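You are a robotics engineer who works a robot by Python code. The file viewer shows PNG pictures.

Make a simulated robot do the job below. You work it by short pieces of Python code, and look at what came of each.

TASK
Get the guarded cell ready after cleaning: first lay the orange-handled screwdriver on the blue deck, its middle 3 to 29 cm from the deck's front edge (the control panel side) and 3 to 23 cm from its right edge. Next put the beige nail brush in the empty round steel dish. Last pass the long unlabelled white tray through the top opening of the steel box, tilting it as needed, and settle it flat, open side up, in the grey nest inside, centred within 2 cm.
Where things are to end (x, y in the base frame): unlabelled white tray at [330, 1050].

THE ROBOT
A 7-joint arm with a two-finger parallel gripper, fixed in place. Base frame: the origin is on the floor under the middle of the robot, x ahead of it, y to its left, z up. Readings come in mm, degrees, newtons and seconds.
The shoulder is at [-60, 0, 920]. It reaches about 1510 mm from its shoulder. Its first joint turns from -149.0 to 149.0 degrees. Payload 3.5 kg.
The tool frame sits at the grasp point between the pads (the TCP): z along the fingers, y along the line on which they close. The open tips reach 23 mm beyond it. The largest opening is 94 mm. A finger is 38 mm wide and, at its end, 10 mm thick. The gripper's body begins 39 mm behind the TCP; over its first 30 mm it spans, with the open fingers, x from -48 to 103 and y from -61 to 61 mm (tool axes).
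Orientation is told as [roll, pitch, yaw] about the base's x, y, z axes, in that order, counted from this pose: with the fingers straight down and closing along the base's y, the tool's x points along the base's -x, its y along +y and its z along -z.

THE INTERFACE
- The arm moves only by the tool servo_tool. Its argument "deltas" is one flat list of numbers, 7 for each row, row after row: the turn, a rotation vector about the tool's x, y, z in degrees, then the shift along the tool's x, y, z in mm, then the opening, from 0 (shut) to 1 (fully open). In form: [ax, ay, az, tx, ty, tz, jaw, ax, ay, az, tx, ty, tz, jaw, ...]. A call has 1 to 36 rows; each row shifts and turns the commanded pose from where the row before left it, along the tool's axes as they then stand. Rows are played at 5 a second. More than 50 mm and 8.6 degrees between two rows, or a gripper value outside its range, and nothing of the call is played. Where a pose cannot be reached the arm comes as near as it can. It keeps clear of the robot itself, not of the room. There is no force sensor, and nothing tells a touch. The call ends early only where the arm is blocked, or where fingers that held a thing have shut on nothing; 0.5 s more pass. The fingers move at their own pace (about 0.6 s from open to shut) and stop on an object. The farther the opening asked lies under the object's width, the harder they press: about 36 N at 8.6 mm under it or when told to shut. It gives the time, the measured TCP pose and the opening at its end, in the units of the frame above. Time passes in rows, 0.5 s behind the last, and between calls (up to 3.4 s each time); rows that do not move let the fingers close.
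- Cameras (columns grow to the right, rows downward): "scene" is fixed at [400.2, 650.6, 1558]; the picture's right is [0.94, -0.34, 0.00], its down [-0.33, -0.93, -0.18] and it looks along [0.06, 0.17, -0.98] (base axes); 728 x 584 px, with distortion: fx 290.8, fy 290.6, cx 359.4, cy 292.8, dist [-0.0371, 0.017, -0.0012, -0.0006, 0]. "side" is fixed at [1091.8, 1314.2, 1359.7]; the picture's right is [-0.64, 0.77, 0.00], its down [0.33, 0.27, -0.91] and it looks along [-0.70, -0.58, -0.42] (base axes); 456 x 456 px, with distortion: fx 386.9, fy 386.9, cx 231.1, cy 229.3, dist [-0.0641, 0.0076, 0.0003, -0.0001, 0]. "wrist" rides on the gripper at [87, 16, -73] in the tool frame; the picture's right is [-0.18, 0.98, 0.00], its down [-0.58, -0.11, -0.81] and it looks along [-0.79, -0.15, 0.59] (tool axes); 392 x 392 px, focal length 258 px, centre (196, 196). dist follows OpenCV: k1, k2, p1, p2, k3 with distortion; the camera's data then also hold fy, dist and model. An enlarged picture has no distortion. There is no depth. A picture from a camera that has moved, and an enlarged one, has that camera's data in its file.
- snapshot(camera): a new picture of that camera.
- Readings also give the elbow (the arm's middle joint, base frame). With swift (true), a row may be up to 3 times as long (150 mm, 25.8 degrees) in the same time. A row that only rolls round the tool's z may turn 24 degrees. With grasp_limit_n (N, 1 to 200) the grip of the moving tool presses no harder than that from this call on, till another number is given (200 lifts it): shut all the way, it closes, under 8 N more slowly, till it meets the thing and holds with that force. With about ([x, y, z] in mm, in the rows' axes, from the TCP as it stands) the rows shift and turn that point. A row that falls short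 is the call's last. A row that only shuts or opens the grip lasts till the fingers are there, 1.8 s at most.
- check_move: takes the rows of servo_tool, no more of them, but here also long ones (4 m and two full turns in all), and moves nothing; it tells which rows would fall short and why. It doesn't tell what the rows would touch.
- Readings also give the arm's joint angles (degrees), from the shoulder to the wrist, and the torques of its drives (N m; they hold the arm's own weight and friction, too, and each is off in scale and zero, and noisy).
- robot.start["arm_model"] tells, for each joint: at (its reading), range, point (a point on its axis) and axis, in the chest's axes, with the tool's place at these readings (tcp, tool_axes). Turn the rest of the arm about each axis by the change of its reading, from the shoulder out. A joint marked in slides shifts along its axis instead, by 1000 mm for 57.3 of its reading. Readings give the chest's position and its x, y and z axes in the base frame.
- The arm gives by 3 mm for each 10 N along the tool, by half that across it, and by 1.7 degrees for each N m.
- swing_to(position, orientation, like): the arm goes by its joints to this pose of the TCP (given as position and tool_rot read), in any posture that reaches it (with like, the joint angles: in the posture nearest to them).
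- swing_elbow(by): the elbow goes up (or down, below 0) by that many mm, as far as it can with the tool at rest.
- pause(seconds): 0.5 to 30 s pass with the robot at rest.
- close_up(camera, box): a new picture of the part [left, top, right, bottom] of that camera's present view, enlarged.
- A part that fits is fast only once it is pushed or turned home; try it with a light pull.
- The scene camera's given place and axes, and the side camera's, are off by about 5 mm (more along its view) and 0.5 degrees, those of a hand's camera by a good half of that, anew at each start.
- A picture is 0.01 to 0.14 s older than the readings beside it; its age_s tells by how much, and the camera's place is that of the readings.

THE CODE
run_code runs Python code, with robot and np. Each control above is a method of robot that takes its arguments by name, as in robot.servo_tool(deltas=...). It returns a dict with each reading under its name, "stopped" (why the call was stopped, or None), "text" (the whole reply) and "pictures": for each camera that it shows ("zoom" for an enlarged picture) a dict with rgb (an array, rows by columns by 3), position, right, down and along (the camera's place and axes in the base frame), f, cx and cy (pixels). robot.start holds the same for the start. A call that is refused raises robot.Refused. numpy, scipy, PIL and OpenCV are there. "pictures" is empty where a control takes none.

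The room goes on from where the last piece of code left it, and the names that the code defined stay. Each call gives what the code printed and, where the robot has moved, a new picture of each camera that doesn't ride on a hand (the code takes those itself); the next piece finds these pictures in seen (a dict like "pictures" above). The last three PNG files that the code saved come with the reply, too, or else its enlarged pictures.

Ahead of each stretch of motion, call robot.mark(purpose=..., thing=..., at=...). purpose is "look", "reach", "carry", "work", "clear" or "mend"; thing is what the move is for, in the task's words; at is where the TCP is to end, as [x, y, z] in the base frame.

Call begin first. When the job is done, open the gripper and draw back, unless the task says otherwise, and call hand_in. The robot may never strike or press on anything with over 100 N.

Request:
begin()

```text
The code runs in /workdir/runs/start0.
t: 0.0
position: [243.7, 755.2, 1097.3]
tool_rot: [-0.1, -0.1, 0.1]
width: 94.1
joint angles: [-68.0, 113.4, 8.3, 11.4, 0.0, -113.3, 67.9]
joint torques: [0.8, 28.75, 17.4, 13.09, 0.1, 0.3, 0.1]
elbow: [208.4, 666.3, 1230.3]
chest position: [-60.2, 1.4, 920.7]
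chest axes: [[1.0, 0.0004, 0.0005], [-0.0004, 1.0, -0.0014], [-0.0005, 0.0014, 1.0]]
at 0 s; pictures: scene, side
```

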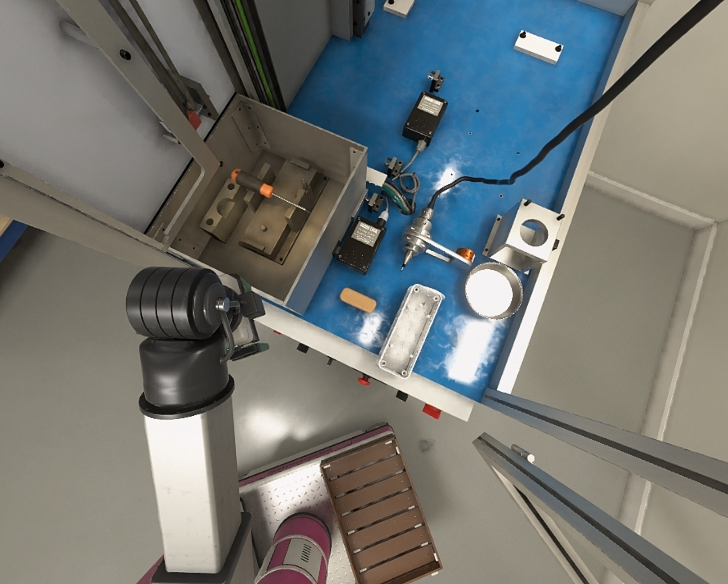

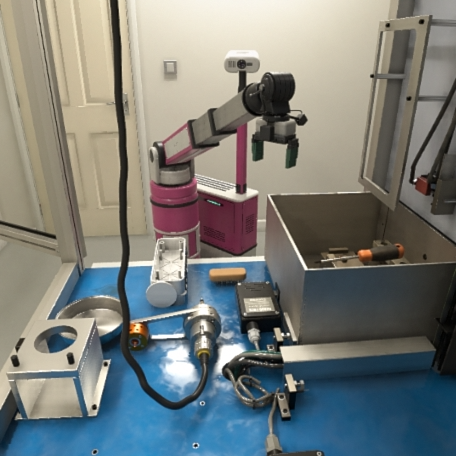

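```python
from PIL import Image
import cv2
print(robot.start.keys())
print(robot.start['text'])
print(robot.start['arm_model'])
for k,v in robot.start['pictures'].items():
    print(k,{a:b for a,b in v.items() if a!='rgb'})
def cu(cam,box,name):
    r=robot.close_up(camera=cam,box=box)
    p=r['pictures']['zoom']
    Image.fromarray(p['rgb']).save(name+'.png')
    return p
z1=cu('scene',[140,70,400,330],'z1')
z2=cu('scene',[320,180,580,440],'z2')
print({a:b for a,b in z1.items() if a!='rgb'},z1['rgb'].shape)
w=robot.snapshot(camera='wrist')['pictures']['wrist']
Image.fromarray(w['rgb']).save('w.png')
print({a:b for a,b in w.items() if a!='rgb'})
```

```text
dict_keys(['stopped', 'text', 't', 'position', 'tool_rot', 'width', 'joint angles', 'joint torques', 'elbow', 'chest position', 'chest axes', 'pictures', 'arm_model'])
t: 0.0
position: [243.7, 755.2, 1097.3]
tool_rot: [-0.1, -0.1, 0.1]
width: 94.1
joint angles: [-68.0, 113.4, 8.3, 11.4, 0.0, -113.3, 67.9]
joint torques: [0.8, 28.75, 17.4, 13.09, 0.1, 0.3, 0.1]
elbow: [208.4, 666.3, 1230.3]
chest position: [-60.2, 1.4, 920.7]
chest axes: [[1.0, 0.0004, 0.0005], [-0.0004, 1.0, -0.0014], [-0.0005, 0.0014, 1.0]]
{'at': [-67.96, 113.36, 8.34, 11.42, -0.01, -113.33, 67.91], 'range': [[-147.0, 147.0], [38.0, 138.0], [0.0, 23.0], [0.0, 23.0], [-164.0, 164.0], [-115.0, 115.0], [-172.0, 172.0]], 'point': [[0.4, -1.1, -129.1], [0.5, -1.3, 0.9], [195.4, 479.5, 225.8], [271.0, 666.1, 313.0], [271.0, 666.1, 313.0], [305.5, 751.1, 352.7], [305.5, 751.3, 287.7]], 'axis': [[-0.0005, 0.0014, -1.0], [0.9269, -0.3752, -0.001], [0.3447, 0.8504, 0.3976], [0.3447, 0.8504, 0.3976], [0.3447, 0.8504, 0.3976], [0.9269, -0.3753, -0.0009], [-0.0002, 0.002, -1.0]], 'slides': [False, False, True, True, False, False, False], 'tcp': [305.5, 751.5, 180.7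], 'tool_axes': [[-1.0, -0.0008, 0.0002], [-0.0008, 1.0, 0.002], [-0.0002, 0.002, -1.0]]}
scene {'position': array([ 400.2,  650.6, 1558. ]), 'right': array([ 0.9406, -0.3396,  0.    ]), 'down': array([-0.3342, -0.9255, -0.1784]), 'along': array([ 0.0606,  0.1678, -0.9839]), 'f': 290.8, 'cx': 359.4, 'cy': 292.8, 'fy': 290.6, 'dist': array([-0.0371,  0.017 , -0.0012, -0.0006,  0.    ]), 'model': 'radial', 'age_s': 0.053}
wrist {'position': array([ 156.2,  770.2, 1170.9]), 'right': array([ 0.1808,  0.9835, -0.001 ]), 'down': array([ 0.582 , -0.1061,  0.8062]), 'along': array([ 0.7928, -0.1464, -0.5916]), 'f': 257.7, 'cx': 196.0, 'cy': 196.0, 'age_s': 0.017}
side {'position': array([1091.8, 1314.2, 1359.7]), 'right': array([-0.64  ,  0.7684,  0.    ]), 'down': array([ 0.3266,  0.272 , -0.9052]), 'along': array([-0.6956, -0.5793, -0.425 ]), 'f': 386.9, 'cx': 231.1, 'cy': 229.3, 'fy': 386.9, 'dist': array([-0.0641,  0.0076,  0.0003, -0.0001,  0.    ]), 'model': 'radial', 'age_s': 0.033}
{'position': array([ 400.2,  650.6, 1558. ]), 'right': array([ 0.9406, -0.3396,  0.    ]), 'down': array([-0.3342, -0.9255, -0.1784]), 'along': array([ 0.0606,  0.1678, -0.9839]), 'f': 638.9, 'cx': 563.5, 'cy': 497.4, 'age_s': 0.053} (581, 728, 3)
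{'position': array([ 156.2,  770.2, 1170.9]), 'right': array([ 0.1808,  0.9835, -0.001 ]), 'down': array([ 0.582 , -0.1061,  0.8062]), 'along': array([ 0.7928, -0.1464, -0.5916]), 'f': 257.7, 'cx': 196.0, 'cy': 196.0, 'age_s': 0.017}
at 0 s; pictures: z1.png, z2.png, w.png
```

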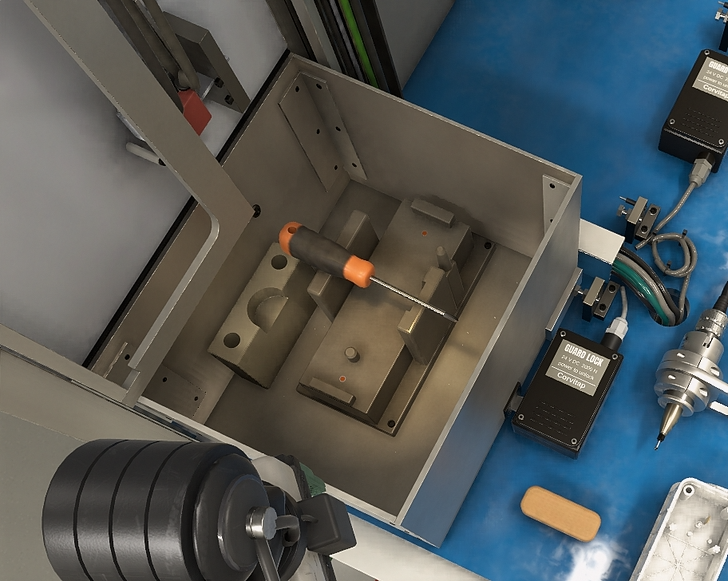

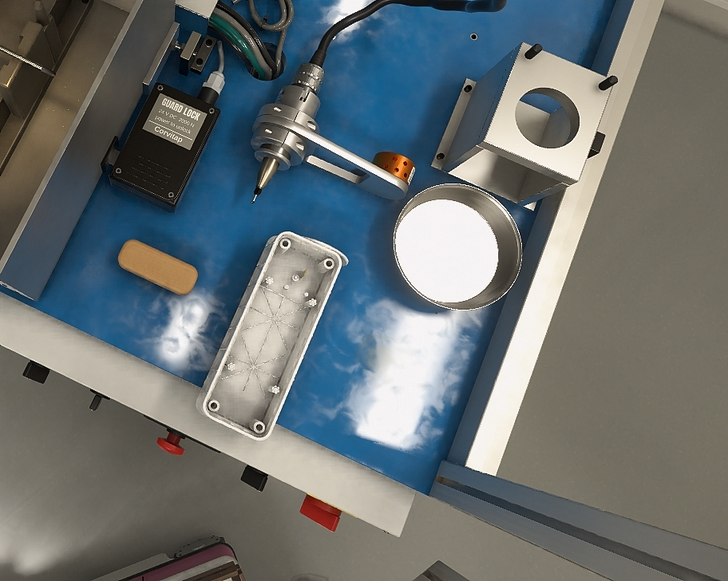

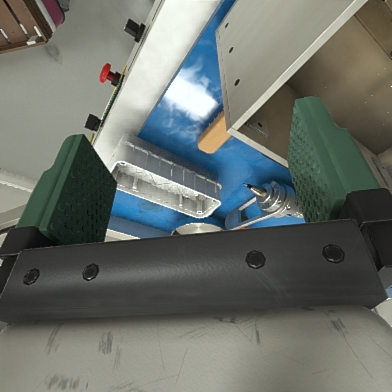

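```python
s1=cu('side',[250,170,456,376],'s1')
s2=cu('side',[130,215,280,365],'s2')
s3=cu('side',[0,230,170,400],'s3')
for s in (s1,s2,s3): print({a:b for a,b in s.items() if a in('f','cx','cy')},s['rgb'].shape)
```

```text
{'f': 827.9, 'cx': -40.6, 'cy': 131.0} (456, 456, 3)
{'f': 1163.4, 'cx': 307.5, 'cy': 43.0} (456, 456, 3)
{'f': 990.0, 'cx': 612.5, 'cy': 0.9} (456, 456, 3)
at 0 s; pictures: s1.png, s2.png, s3.png
```

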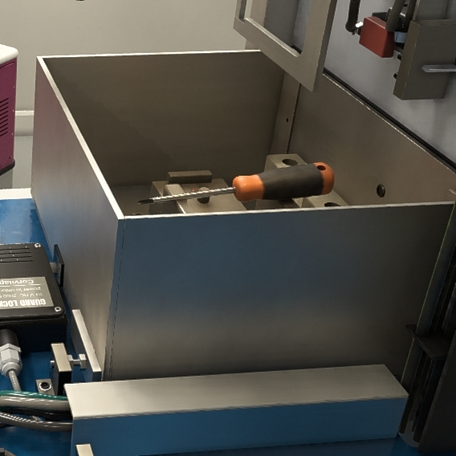

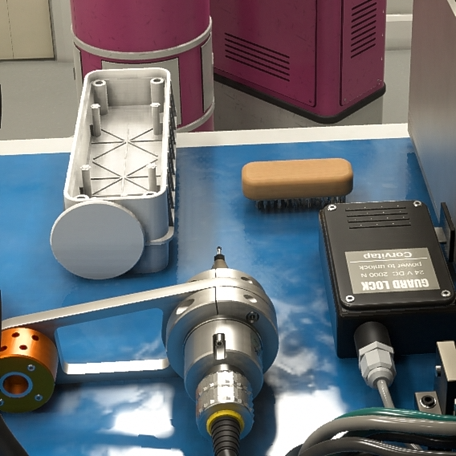

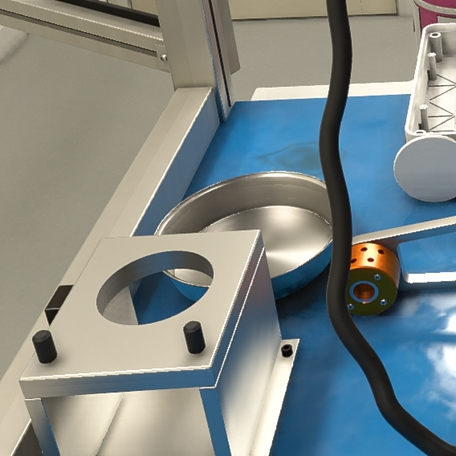

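```python
def big(p,name,k=2):
    im=Image.fromarray(p['rgb']); im=im.resize((im.width*k,im.height*k),Image.BICUBIC); im.save(name+'.png')
t1=cu('scene',[350,275,480,385],'t1')
b1=cu('scene',[190,140,340,275],'b1')
s4=cu('side',[130,230,210,310],'s4'); big(s4,'s4')
for s in (t1,b1,s4): print({a:b for a,b in s.items() if a in('f','cx','cy')},s['rgb'].shape)
```

```text
{'f': 1520.1, 'cx': 69.9, 'cy': 93.3} (581, 728, 3)
{'f': 1231.8, 'cx': 768.8, 'cy': 656.4} (581, 728, 3)
{'f': 2185.3, 'cx': 575.0, 'cy': -3.5} (456, 456, 3)
at 0 s; pictures: t1.png, b1.png, s4.png
```

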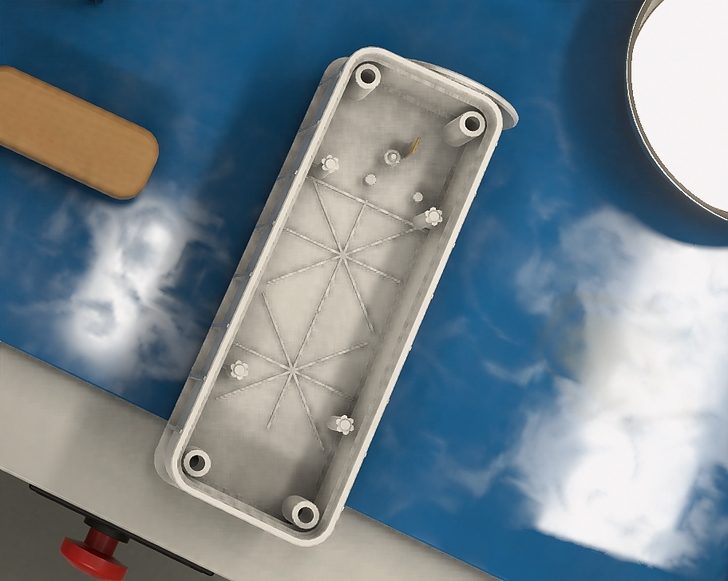

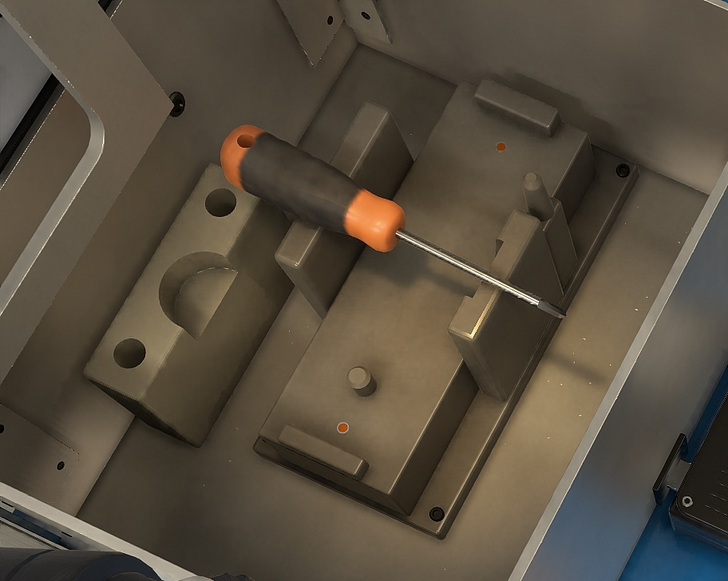

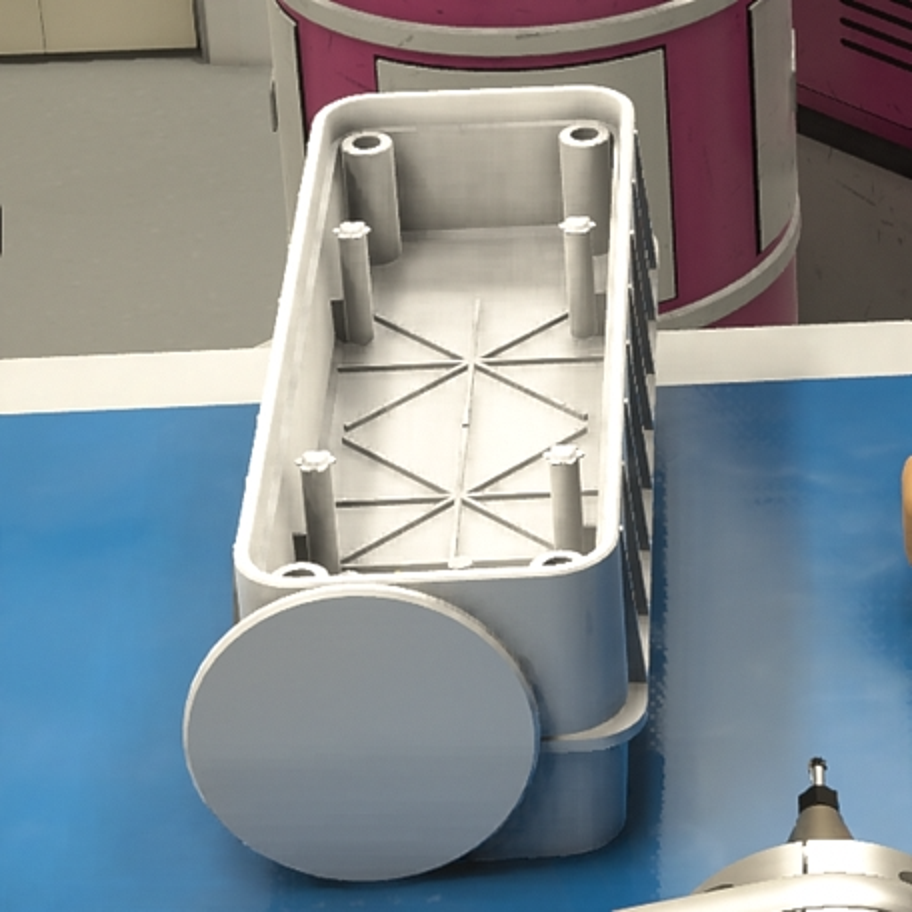

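```python
np.set_printoptions(precision=1,suppress=True)
def ray(p,u,v):
    if 'dist' in p:
        K=np.array([[p['f'],0,p['cx']],[0,p['fy'],p['cy']],[0,0,1.]])
        x,y=cv2.undistortPoints(np.array([[[u,v]]],float),K,np.array(p['dist']))[0,0]
    else:
        x=(u-p['cx'])/p['f']; y=(v-p['cy'])/p['f']
    d=x*np.array(p['right'])+y*np.array(p['down'])+np.array(p['along'])
    return np.array(p['position'],float),d/np.linalg.norm(d)
def tri(*obs):
    A=np.zeros((3,3));b=np.zeros(3);rs=[ray(*o) for o in obs]
    for o,d in rs:
        M=np.eye(3)-np.outer(d,d);A+=M;b+=M@o
    X=np.linalg.solve(A,b)
    return X,[round(float(np.linalg.norm(np.cross(X-o,d))),1) for o,d in rs]
def atz(p,u,v,z):
    o,d=ray(p,u,v); return o+d*(z-o[2])/d[2]
def proj(p,X):
    X=np.array(X,float)-p['position']
    x=X@p['right']/(X@p['along']);y=X@p['down']/(X@p['along'])
    if 'dist' in p:
        k1,k2,p1,p2,k3=p['dist'];r2=x*x+y*y;s=1+k1*r2+k2*r2*r2
        x,y=x*s+2*p1*x*y+p2*(r2+2*x*x),y*s+p1*(r2+2*y*y)+2*p2*x*y
        return np.array([p['cx']+p['f']*x,p['cy']+p['fy']*y])
    return np.array([p['cx']+p['f']*x,p['cy']+p['f']*y])
P={}
P['boss_far_left']=tri((t1,367,76),(s4,556/2,561/2))
P['boss_far_right']=tri((t1,472,123),(s4,300/2,573/2))
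P['boss_near_left']=tri((t1,197,462),(s4,584/2,134/2))
P['boss_near_right']=tri((t1,305,514),(s4,367/2,143/2))
P['star_far']=tri((t1,343,256),(s4,460/2,495/2))
P['star_near']=tri((t1,293,371),(s4,471/2,362/2))
P['post1']=tri((t1,329,163),(s4,565/2,453/2))
P['post2']=tri((t1,433,215),(s4,316/2,459/2))
P['post3']=tri((t1,239,370),(s4,577/2,223/2))
P['post4']=tri((t1,345,424),(s4,351/2,229/2))
P['sd_tip']=tri((z1,457,320),(s1,140,201))
P['sd_neck']=tri((z1,371,278),(s1,234,189))
P['sd_hole']=tri((z1,292,230),(s1,320,167))
P['box_FR']=tri((z1,399,525),(s1,38,57))
P['box_BR']=tri((z1,582,176),(s1,121,218))
P['spindle']=tri((z2,253,201),(s2,219,248))
P['gl_screw1']=tri((z2,171,195),(s2,329,207))
P['gl_screw2']=tri((z2,118,171),(s2,417,204))
P['gl_screw3']=tri((z2,160,88),(s2,446,293))
P['gl_screw4']=tri((z2,212,113),(s2,350,297))
P['pin1']=tri((z2,537,48),(s3,193,327))
P['pin2']=tri((z2,612,80),(s3,42,337))
P['corner']=tri((z2,478,142),(s3,261,230))
P['bolt']=tri((z2,441,156),(s3,287,348))
sc=robot.start['pictures']['scene'];sd=robot.start['pictures']['side']
P['hole']=tri((sc,476,168),(sd,202,404))
P['hole2']=tri((sc,472,139),(sd,196,446))
P['hole3']=tri((sc,518,153),(sd,94,452))
for k,v in P.items(): print(k,v)
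```

```text
boss_far_left (array([576.6, 727.7, 867.3]), [2.4, 2.4])
boss_far_right (array([613.9, 690.9, 867.4]), [2.4, 2.4])
boss_near_left (array([440.5, 592.3, 869.3]), [1.8, 1.8])
boss_near_right (array([477.6, 555. , 869. ]), [2.3, 2.3])
star_far (array([540.8, 654.9, 837.4]), [1.8, 1.8])
star_near (array([499.1, 613. , 838. ]), [2.0, 2.0])
post1 (array([545. , 696.3, 866.5]), [2.0, 2.0])
post2 (array([581.2, 657.6, 866.6]), [2.5, 2.5])
post3 (array([472.4, 623.2, 868.1]), [1.8, 1.8])
post4 (array([508.6, 584.9, 868. ]), [2.3, 2.3])
sd_tip (array([396.8, 977.7, 926.6]), [2.0, 2.0])
sd_neck (array([ 326.4, 1048.6,  936. ]), [1.7, 1.7])
sd_hole (array([ 268. , 1113. ,  959.7]), [1.9, 1.9])
box_FR (array([ 290.5,  771.2, 1007.9]), [1.5, 1.5])
box_BR (array([ 557.4, 1039.2, 1004.3]), [2.6, 2.6])
spindle (array([566.7, 790.9, 840. ]), [1.6, 1.6])
gl_screw1 (array([478.5, 827.8, 848.4]), [1.7, 1.7])
gl_screw2 (array([429.6, 877.2, 847.2]), [0.3, 0.3])
gl_screw3 (array([510.3, 958.1, 846.1]), [0.2, 0.2])
gl_screw4 (array([557.4, 907.9, 845.7]), [0.4, 0.4])
pin1 (array([898.9, 827.6, 924.4]), [4.1, 4.1])
pin2 (array([960.3, 767. , 923.7]), [5.5, 5.5])
corner (array([807.5, 754.7, 905.1]), [5.8, 5.8])
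bolt (array([814.4, 770.7, 808.4]), [3.7, 3.7])
hole (array([822.2, 995.6, 875.5]), [28.2, 28.2])
hole2 (array([ 863.9, 1058.7,  877.6]), [3.2, 3.2])
hole3 (array([958.7, 972.2, 887. ]), [1.6, 1.6])
at 0 s; pictures: none, as the robot has not moved
```

```python
S=np.sqrt(.5)
U=np.array([S,-S,0]);V=np.array([S,S,0]);Z=np.array([0,0,1.])
def c2b(u,v,z): return u*U+v*V+z*Z
def b2c(X): X=np.array(X,float); return np.array([X@U,X@V,X[2]])
for k,v in P.items(): print(k,b2c(v[0]),v[1])
d1=cu('scene',[440,90,560,190],'d1')
d2=cu('side',[80,330,220,456],'d2'); big(d2,'d2')
d3=cu('side',[330,0,456,230],'d3'); big(d3,'d3')
```

```text
boss_far_left [-106.9  922.3  867.3] [2.4, 2.4]
boss_far_right [-54.4 922.6 867.4] [2.4, 2.4]
boss_near_left [-107.3  730.3  869.3] [1.8, 1.8]
boss_near_right [-54.7 730.2 869. ] [2.3, 2.3]
star_far [-80.7 845.5 837.4] [1.8, 1.8]
star_near [-80.5 786.4 838. ] [2.0, 2.0]
post1 [-107.   877.7  866.5] [2.0, 2.0]
post2 [-54.  875.9 866.6] [2.5, 2.5]
post3 [-106.7  774.7  868.1] [1.8, 1.8]
post4 [-53.9 773.2 868. ] [2.3, 2.3]
sd_tip [-410.8  971.9  926.6] [2.0, 2.0]
sd_neck [-510.7  972.3  936. ] [1.7, 1.7]
sd_hole [-597.5  976.5  959.7] [1.9, 1.9]
box_FR [-339.9  750.7 1007.9] [1.5, 1.5]
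box_BR [-340.7 1129.  1004.3] [2.6, 2.6]
spindle [-158.6  960.   840. ] [1.6, 1.6]
gl_screw1 [-247.   923.7  848.4] [1.7, 1.7]
gl_screw2 [-316.5  924.1  847.2] [0.3, 0.3]
gl_screw3 [-316.6 1038.3  846.1] [0.2, 0.2]
gl_screw4 [-247.8 1036.1  845.7] [0.4, 0.4]
pin1 [  50.4 1220.8  924.4] [4.1, 4.1]
pin2 [ 136.7 1221.4  923.7] [5.5, 5.5]
corner [  37.3 1104.6  905.1] [5.8, 5.8]
bolt [  31.  1120.8  808.4] [3.7, 3.7]
hole [-122.6 1285.4  875.5] [28.2, 28.2]
hole2 [-137.7 1359.4  877.6] [3.2, 3.2]
hole3 [  -9.5 1365.3  887. ] [1.6, 1.6]
at 0 s; pictures: d1.png, d2.png, d3.png
```

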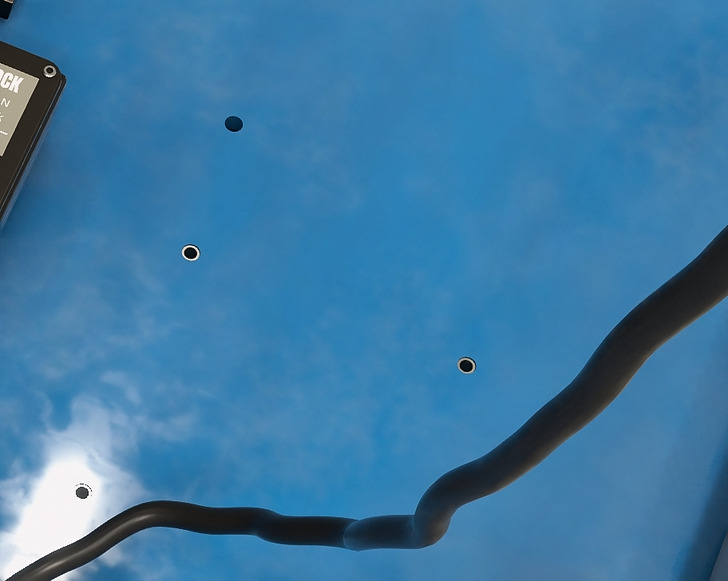

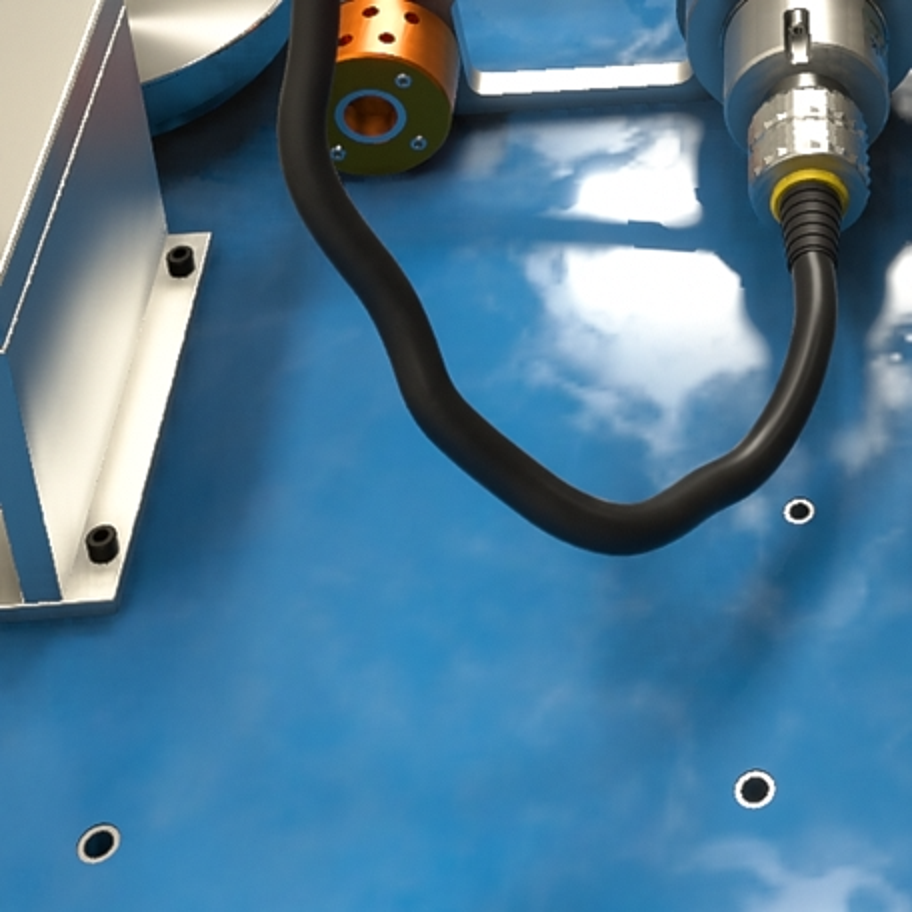

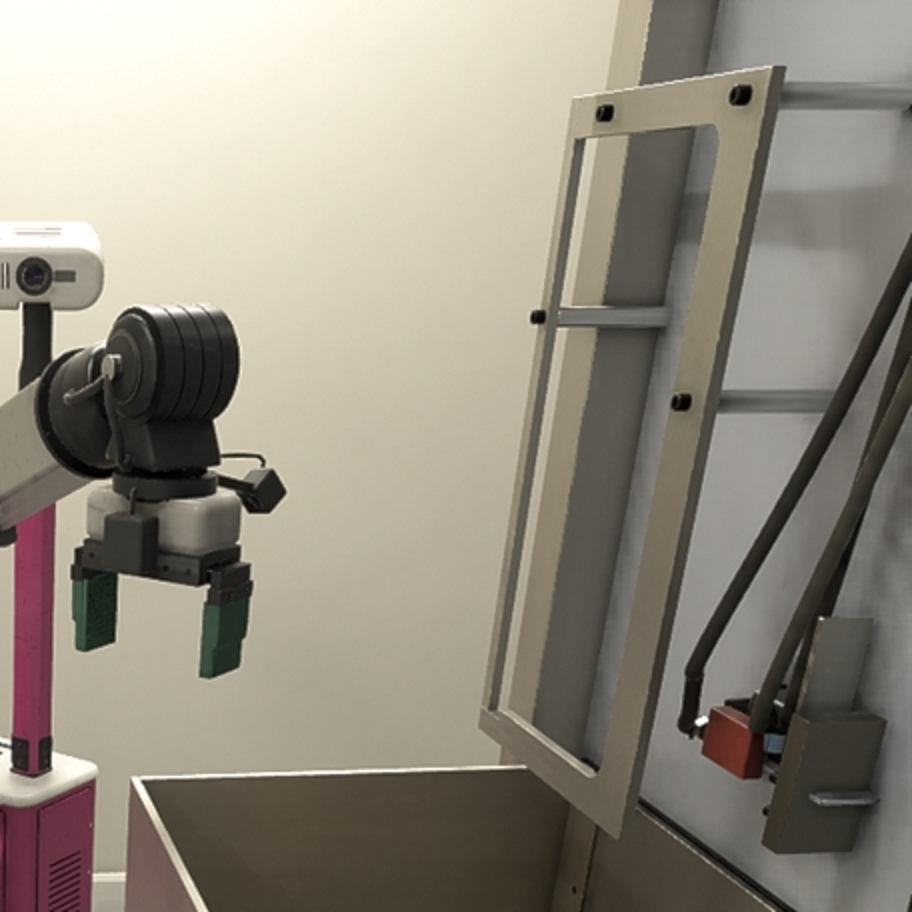

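```python
def T(name,*obs):
    X,e=tri(*obs);P[name]=(X,e);print(name,b2c(X),e,'base',X)
T('h1',(d1,82,492),(d2,799/2,511/2))
T('h2',(d1,190,253),(d2,754/2,789/2))
T('h3',(d1,466,365),(d2,98/2,843/2))
T('fr_bb',(z1,254,211),(d3,618/2,838/2))
T('fr_fb',(z1,133,405),(d3,480/2,725/2))
T('fr_bolt',(sc,126,54),(d3,681/2,402/2))
s5=cu('side',[315,220,415,290],'s5'); big(s5,'s5')
def rect(p,z,u0,u1,v0,v1,res=1.0,name=None,grid=50):
    us=np.arange(u0,u1,res);vs=np.arange(v1,v0,-res)
    uu,vv=np.meshgrid(us,vs)
    X=uu[...,None]*U+vv[...,None]*V+z*Z
    q=proj(p,X.reshape(-1,3))
    im=cv2.remap(p['rgb'],q[0].reshape(uu.shape).astype('f'),q[1].reshape(uu.shape).astype('f'),cv2.INTER_CUBIC)
    im=np.ascontiguousarray(im);ov=im.copy()
    for u in np.arange(np.ceil(u0/grid)*grid,u1,grid):
        c=int((u-u0)/res);cv2.line(ov,(c,0),(c,im.shape[0]),(255,255,0),1)
    for v in np.arange(np.ceil(v0/grid)*grid,v1,grid):
        r=int((v1-v)/res);cv2.line(ov,(0,r),(im.shape[1],r),(255,255,0),1)
    im=cv2.addWeighted(ov,.3,im,.7,0)
    for u in np.arange(np.ceil(u0/grid)*grid,u1,grid):
        cv2.putText(im,str(int(u)),(int((u-u0)/res)+2,12),0,.4,(255,255,0),1)
    for v in np.arange(np.ceil(v0/grid)*grid,v1,grid):
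        cv2.putText(im,str(int(v)),(2,int((v1-v)/res)-2),0,.4,(255,255,0),1)
    if name: Image.fromarray(im).save(name+'.png')
    return im
_=rect(z2,800,-400,300,600,1200,0.75,'r1')
```

```text
h1 [-147.6 1261.5  845.1] [3.4, 3.4] base [787.7 996.4 845.1]
h2 [-143.5 1365.3  887. ] [2.8, 2.8] base [ 864.  1066.8  887. ]
h3 [ -10. 1365.  887.] [1.2, 1.2] base [958.1 972.3 887. ]
fr_bb [-587.3  949.9 1034. ] [2.7, 2.7] base [ 256.4 1086.9 1034. ]
fr_fb [-586.5  745.6 1036.5] [2.6, 2.6] base [ 112.5  942.  1036.5]
fr_bolt [-582.3  937.3 1271.5] [4.0, 4.0] base [ 251.  1074.5 1271.5]
at 0 s; pictures: s5.png, r1.png
```

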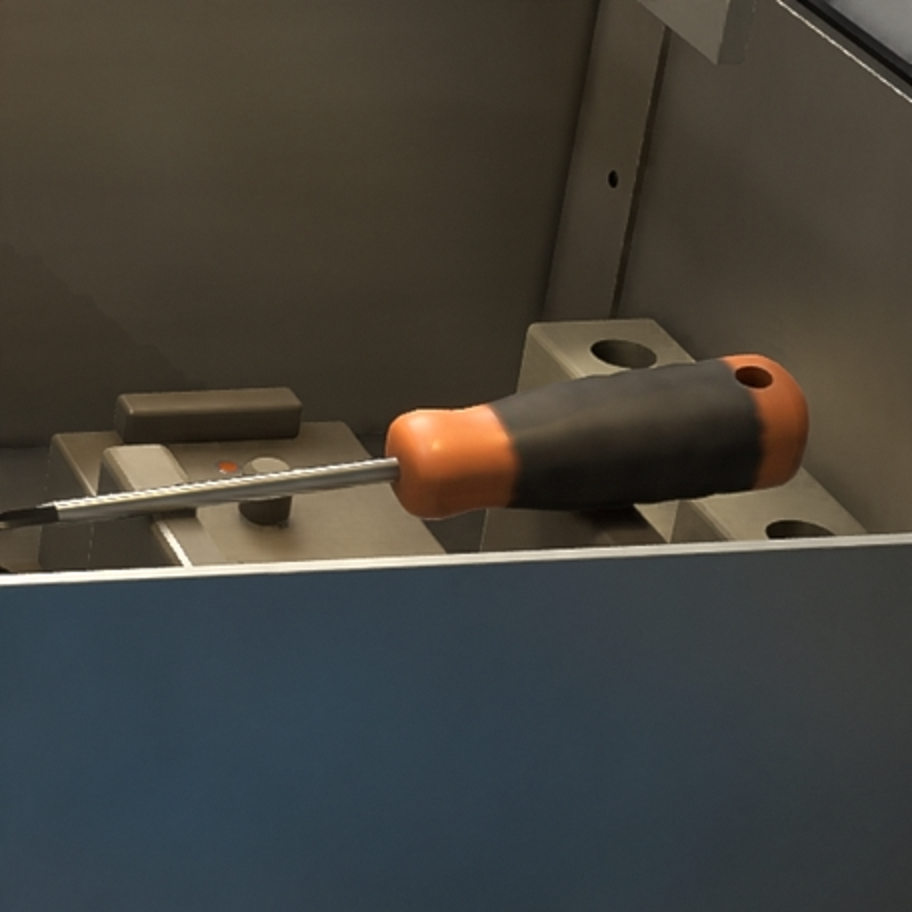

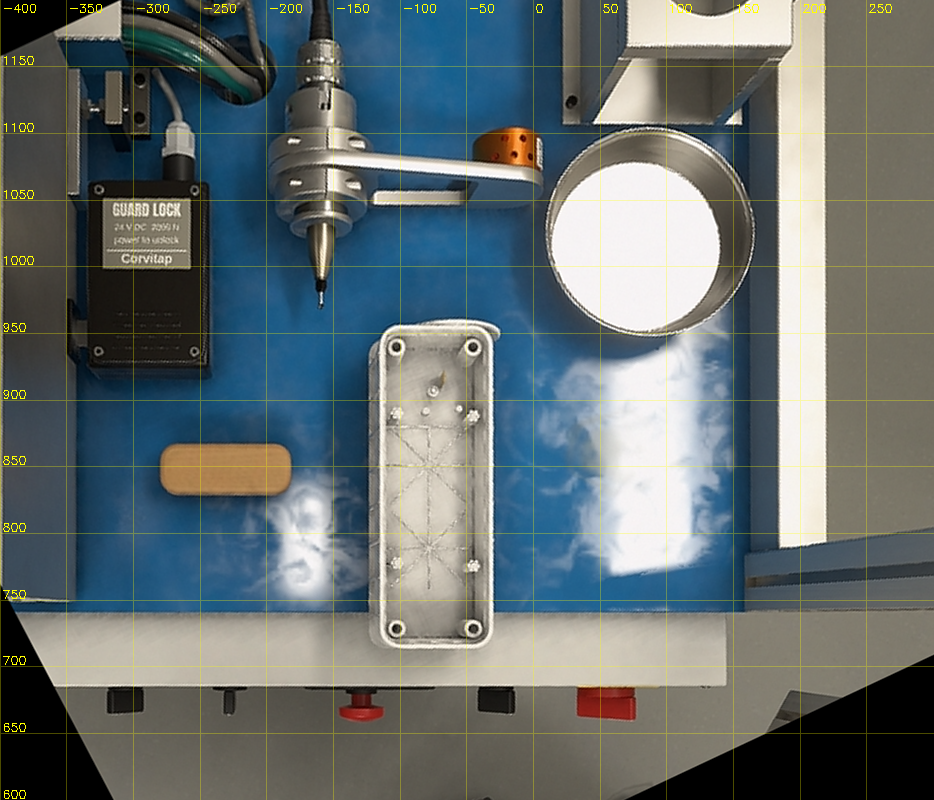

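```python
T('h',(d1,82,492),(d2,754/2,789/2))
T('dot',(b1,343,428),(s5,228/2,467/2))
T('npin',(b1,359,377),(s5,266/2,465/2))
T('blockhole1',(b1,129,353),(s5,623/2,354/2))
T('blockhole2',(b1,220,202),(s5,800/2,535/2))
T('sdhole',(b1,246,141),(s5,753/2,376/2))
T('sdneck',(b1,398,233),(s5,396/2,469/2))
T('sdblade',(b1,540,303),(s5,56/2,513/2))
T('stopFL',(b1,279,440),(s5,288/2,389/2))
T('stopFR',(b1,357,476),(s5,118/2,396/2))
T('wallR_front_right',(b1,472,339),(s5,105/2,449/2))
T('wallR_front_left',(b1,449,329),(s5,161/2,446/2))
T('platFR',(b1,388,496),(s5,53/2,435/2))
T('platFL',(b1,260,436),(s5,343/2,422/2))
_=rect(b1,870,-680,-380,820,1130,0.35,'r1',20)
_=rect(b1,925,-680,-380,820,1130,0.35,'r2',20)
_=rect(z1,1006,-750,-300,700,1180,0.55,'r3',50)
```

```text
h [-139.6 1299.   793.7] [2.2, 2.2] base [ 819.8 1017.2  793.7]
dot [-511.4  871.6  879.5] [1.4, 1.4] base [254.7 977.9 879.5]
npin [-510.1  899.4  895.6] [1.6, 1.6] base [275.3 996.7 895.6]
blockhole1 [-632.2  855.3  901.5] [1.6, 1.6] base [ 157.7 1051.8  901.5]
blockhole2 [-632.1  958.7  901.2] [1.6, 1.6] base [ 231.  1124.9  901.2]
sdhole [-598.1  977.   959. ] [2.3, 2.3] base [ 267.9 1113.8  959. ]
sdneck [-511.4  973.   935.1] [1.9, 1.9] base [ 326.4 1049.6  935.1]
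sdblade [-425.   972.3  926.7] [1.5, 1.5] base [387.  988.  926.7]
stopFL [-535.9  847.8  890.7] [1.9, 1.9] base [220.5 978.5 890.7]
stopFR [-485.3  847.7  890.9] [1.8, 1.8] base [256.3 942.6 890.9]
wallR_front_right [-449.3  938.   925.2] [1.1, 1.1] base [345.6 981.  925.2]
wallR_front_left [-463.9  938.   925.1] [1.5, 1.5] base [335.2 991.3 925.1]
platFR [-468.3  846.5  878.6] [1.1, 1.1] base [267.5 929.7 878.6]
platFL [-554.1  847.2  878.4] [2.3, 2.3] base [207.3 990.9 878.4]
at 0 s; pictures: r1.png, r2.png, r3.png
```

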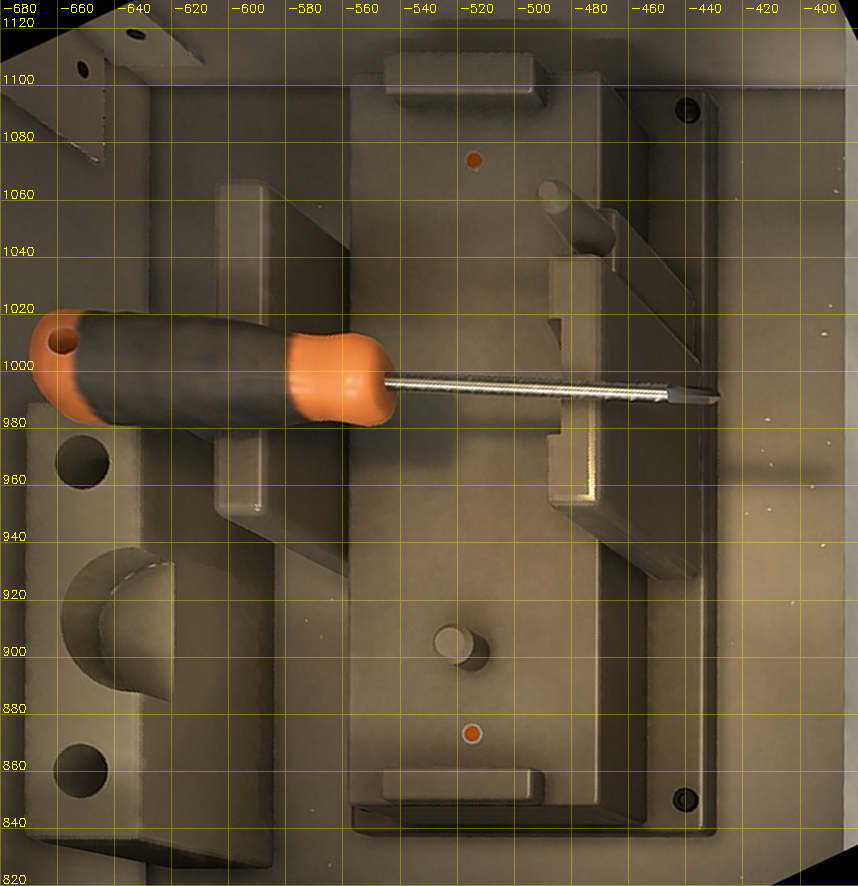

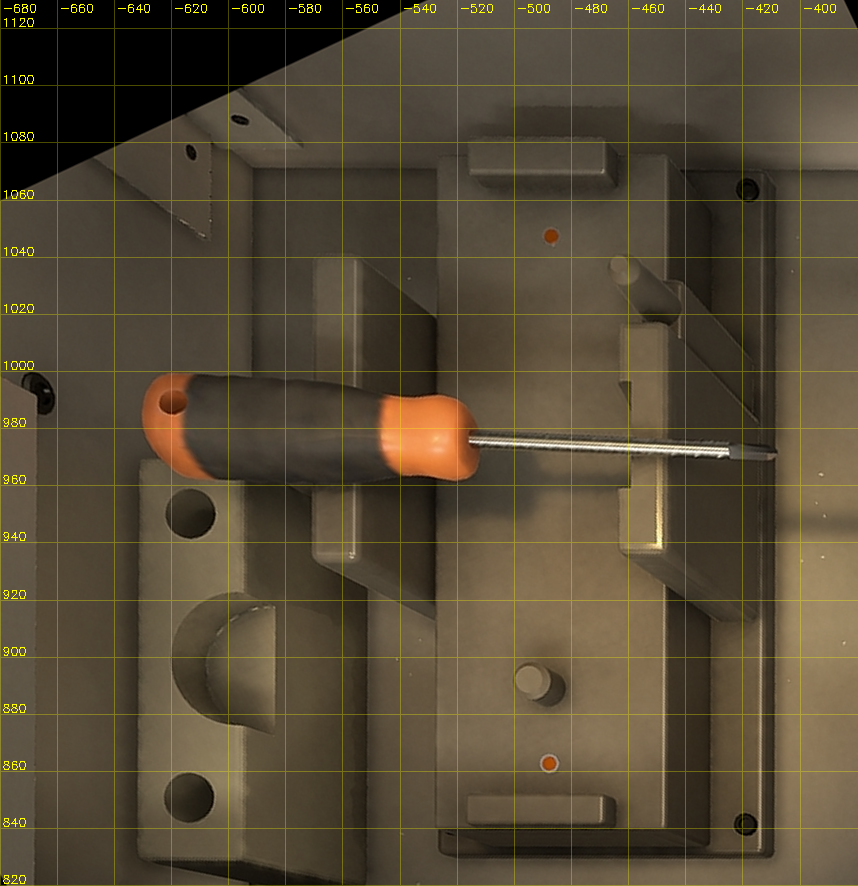

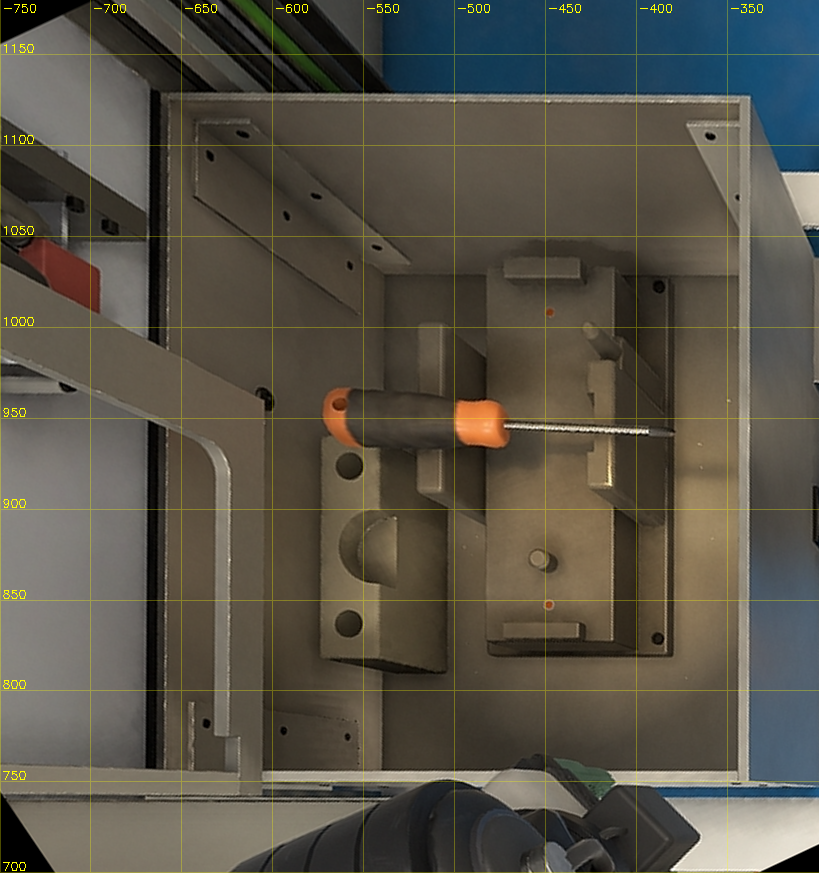

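```python
w1=cu('wrist',[105,120,235,250],'w1'); big(w1,'w1')
w2=cu('wrist',[190,100,310,220],'w2'); big(w2,'w2')
g1=cu('side',[235,95,320,180],'g1')
from scipy.spatial.transform import Rotation as Rot
R0=np.diag([-1.,1,-1])
def Rof(rpy): return Rot.from_euler('xyz',rpy,degrees=True).as_matrix()@R0
p0=np.array(robot.start['position']);Rs=Rof(robot.start['tool_rot'])
im=cv2.resize(g1['rgb'],None,fx=2,fy=2,interpolation=cv2.INTER_CUBIC)
for x in(-19,19):
  for y in(-57,-47,47,57):
    q=proj(g1,p0+Rs@np.array([x,y,23]))*2
    cv2.circle(im,(int(q[0]),int(q[1])),3,(255,0,0),-1)
Image.fromarray(im).save('g1.png')
```

```text
at 0 s; pictures: w1.png, w2.png, g1.png
```

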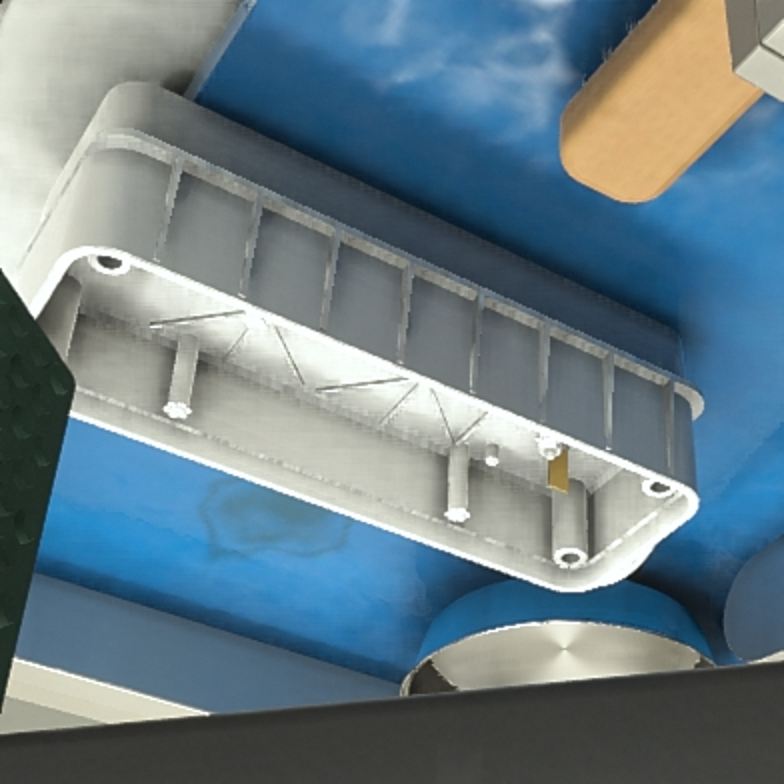

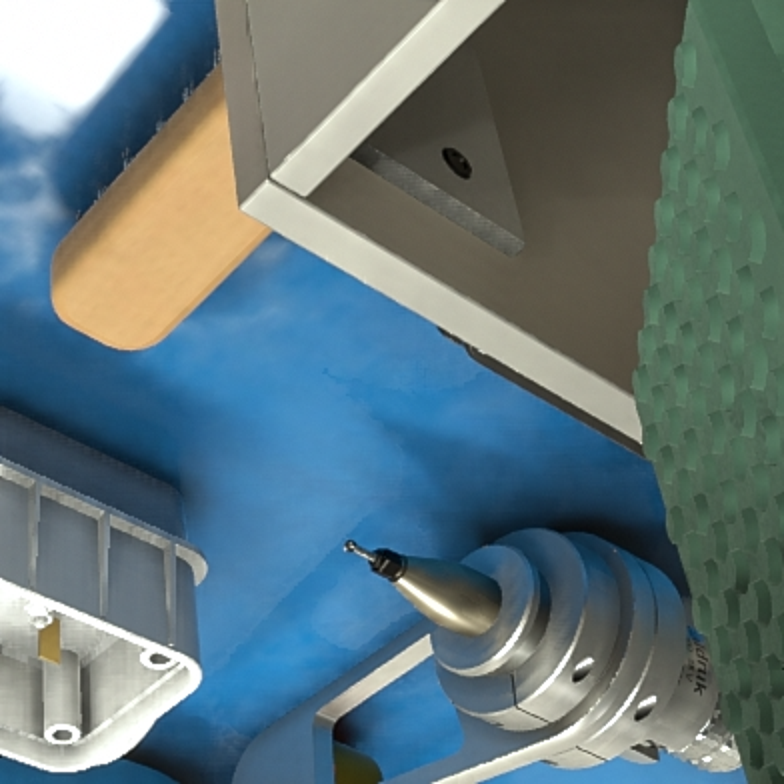

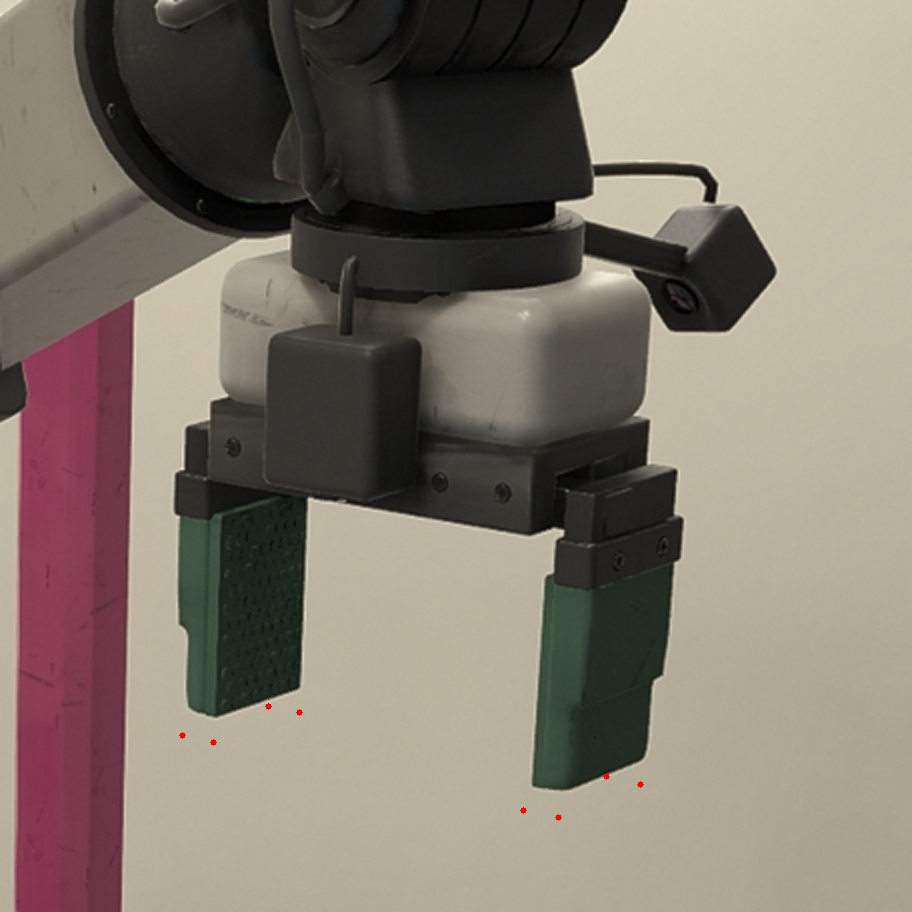

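```python
w3=cu('wrist',[20,110,140,230],'w3'); 
w4=cu('wrist',[262,80,382,200],'w4'); 
g2=cu('scene',[180,255,302,375],'g2')
def mark(p,pts,name,k=2):
    im=cv2.resize(p['rgb'],None,fx=k,fy=k,interpolation=cv2.INTER_CUBIC)
    for X in pts:
        q=(proj(p,X)+.5)*k-.5
        cv2.circle(im,(int(round(q[0])),int(round(q[1]))),2,(255,0,0),-1)
    Image.fromarray(im).save(name+'.png')
tips=[p0+Rs@np.array([x,y,23]) for x in(-19,19) for y in(-57,-47,47,57)]
mark(w3,tips,'w3');mark(w4,tips,'w4');mark(g2,tips,'g2',1)
```

```text
at 0 s; pictures: w3.png, w4.png, g2.png
```

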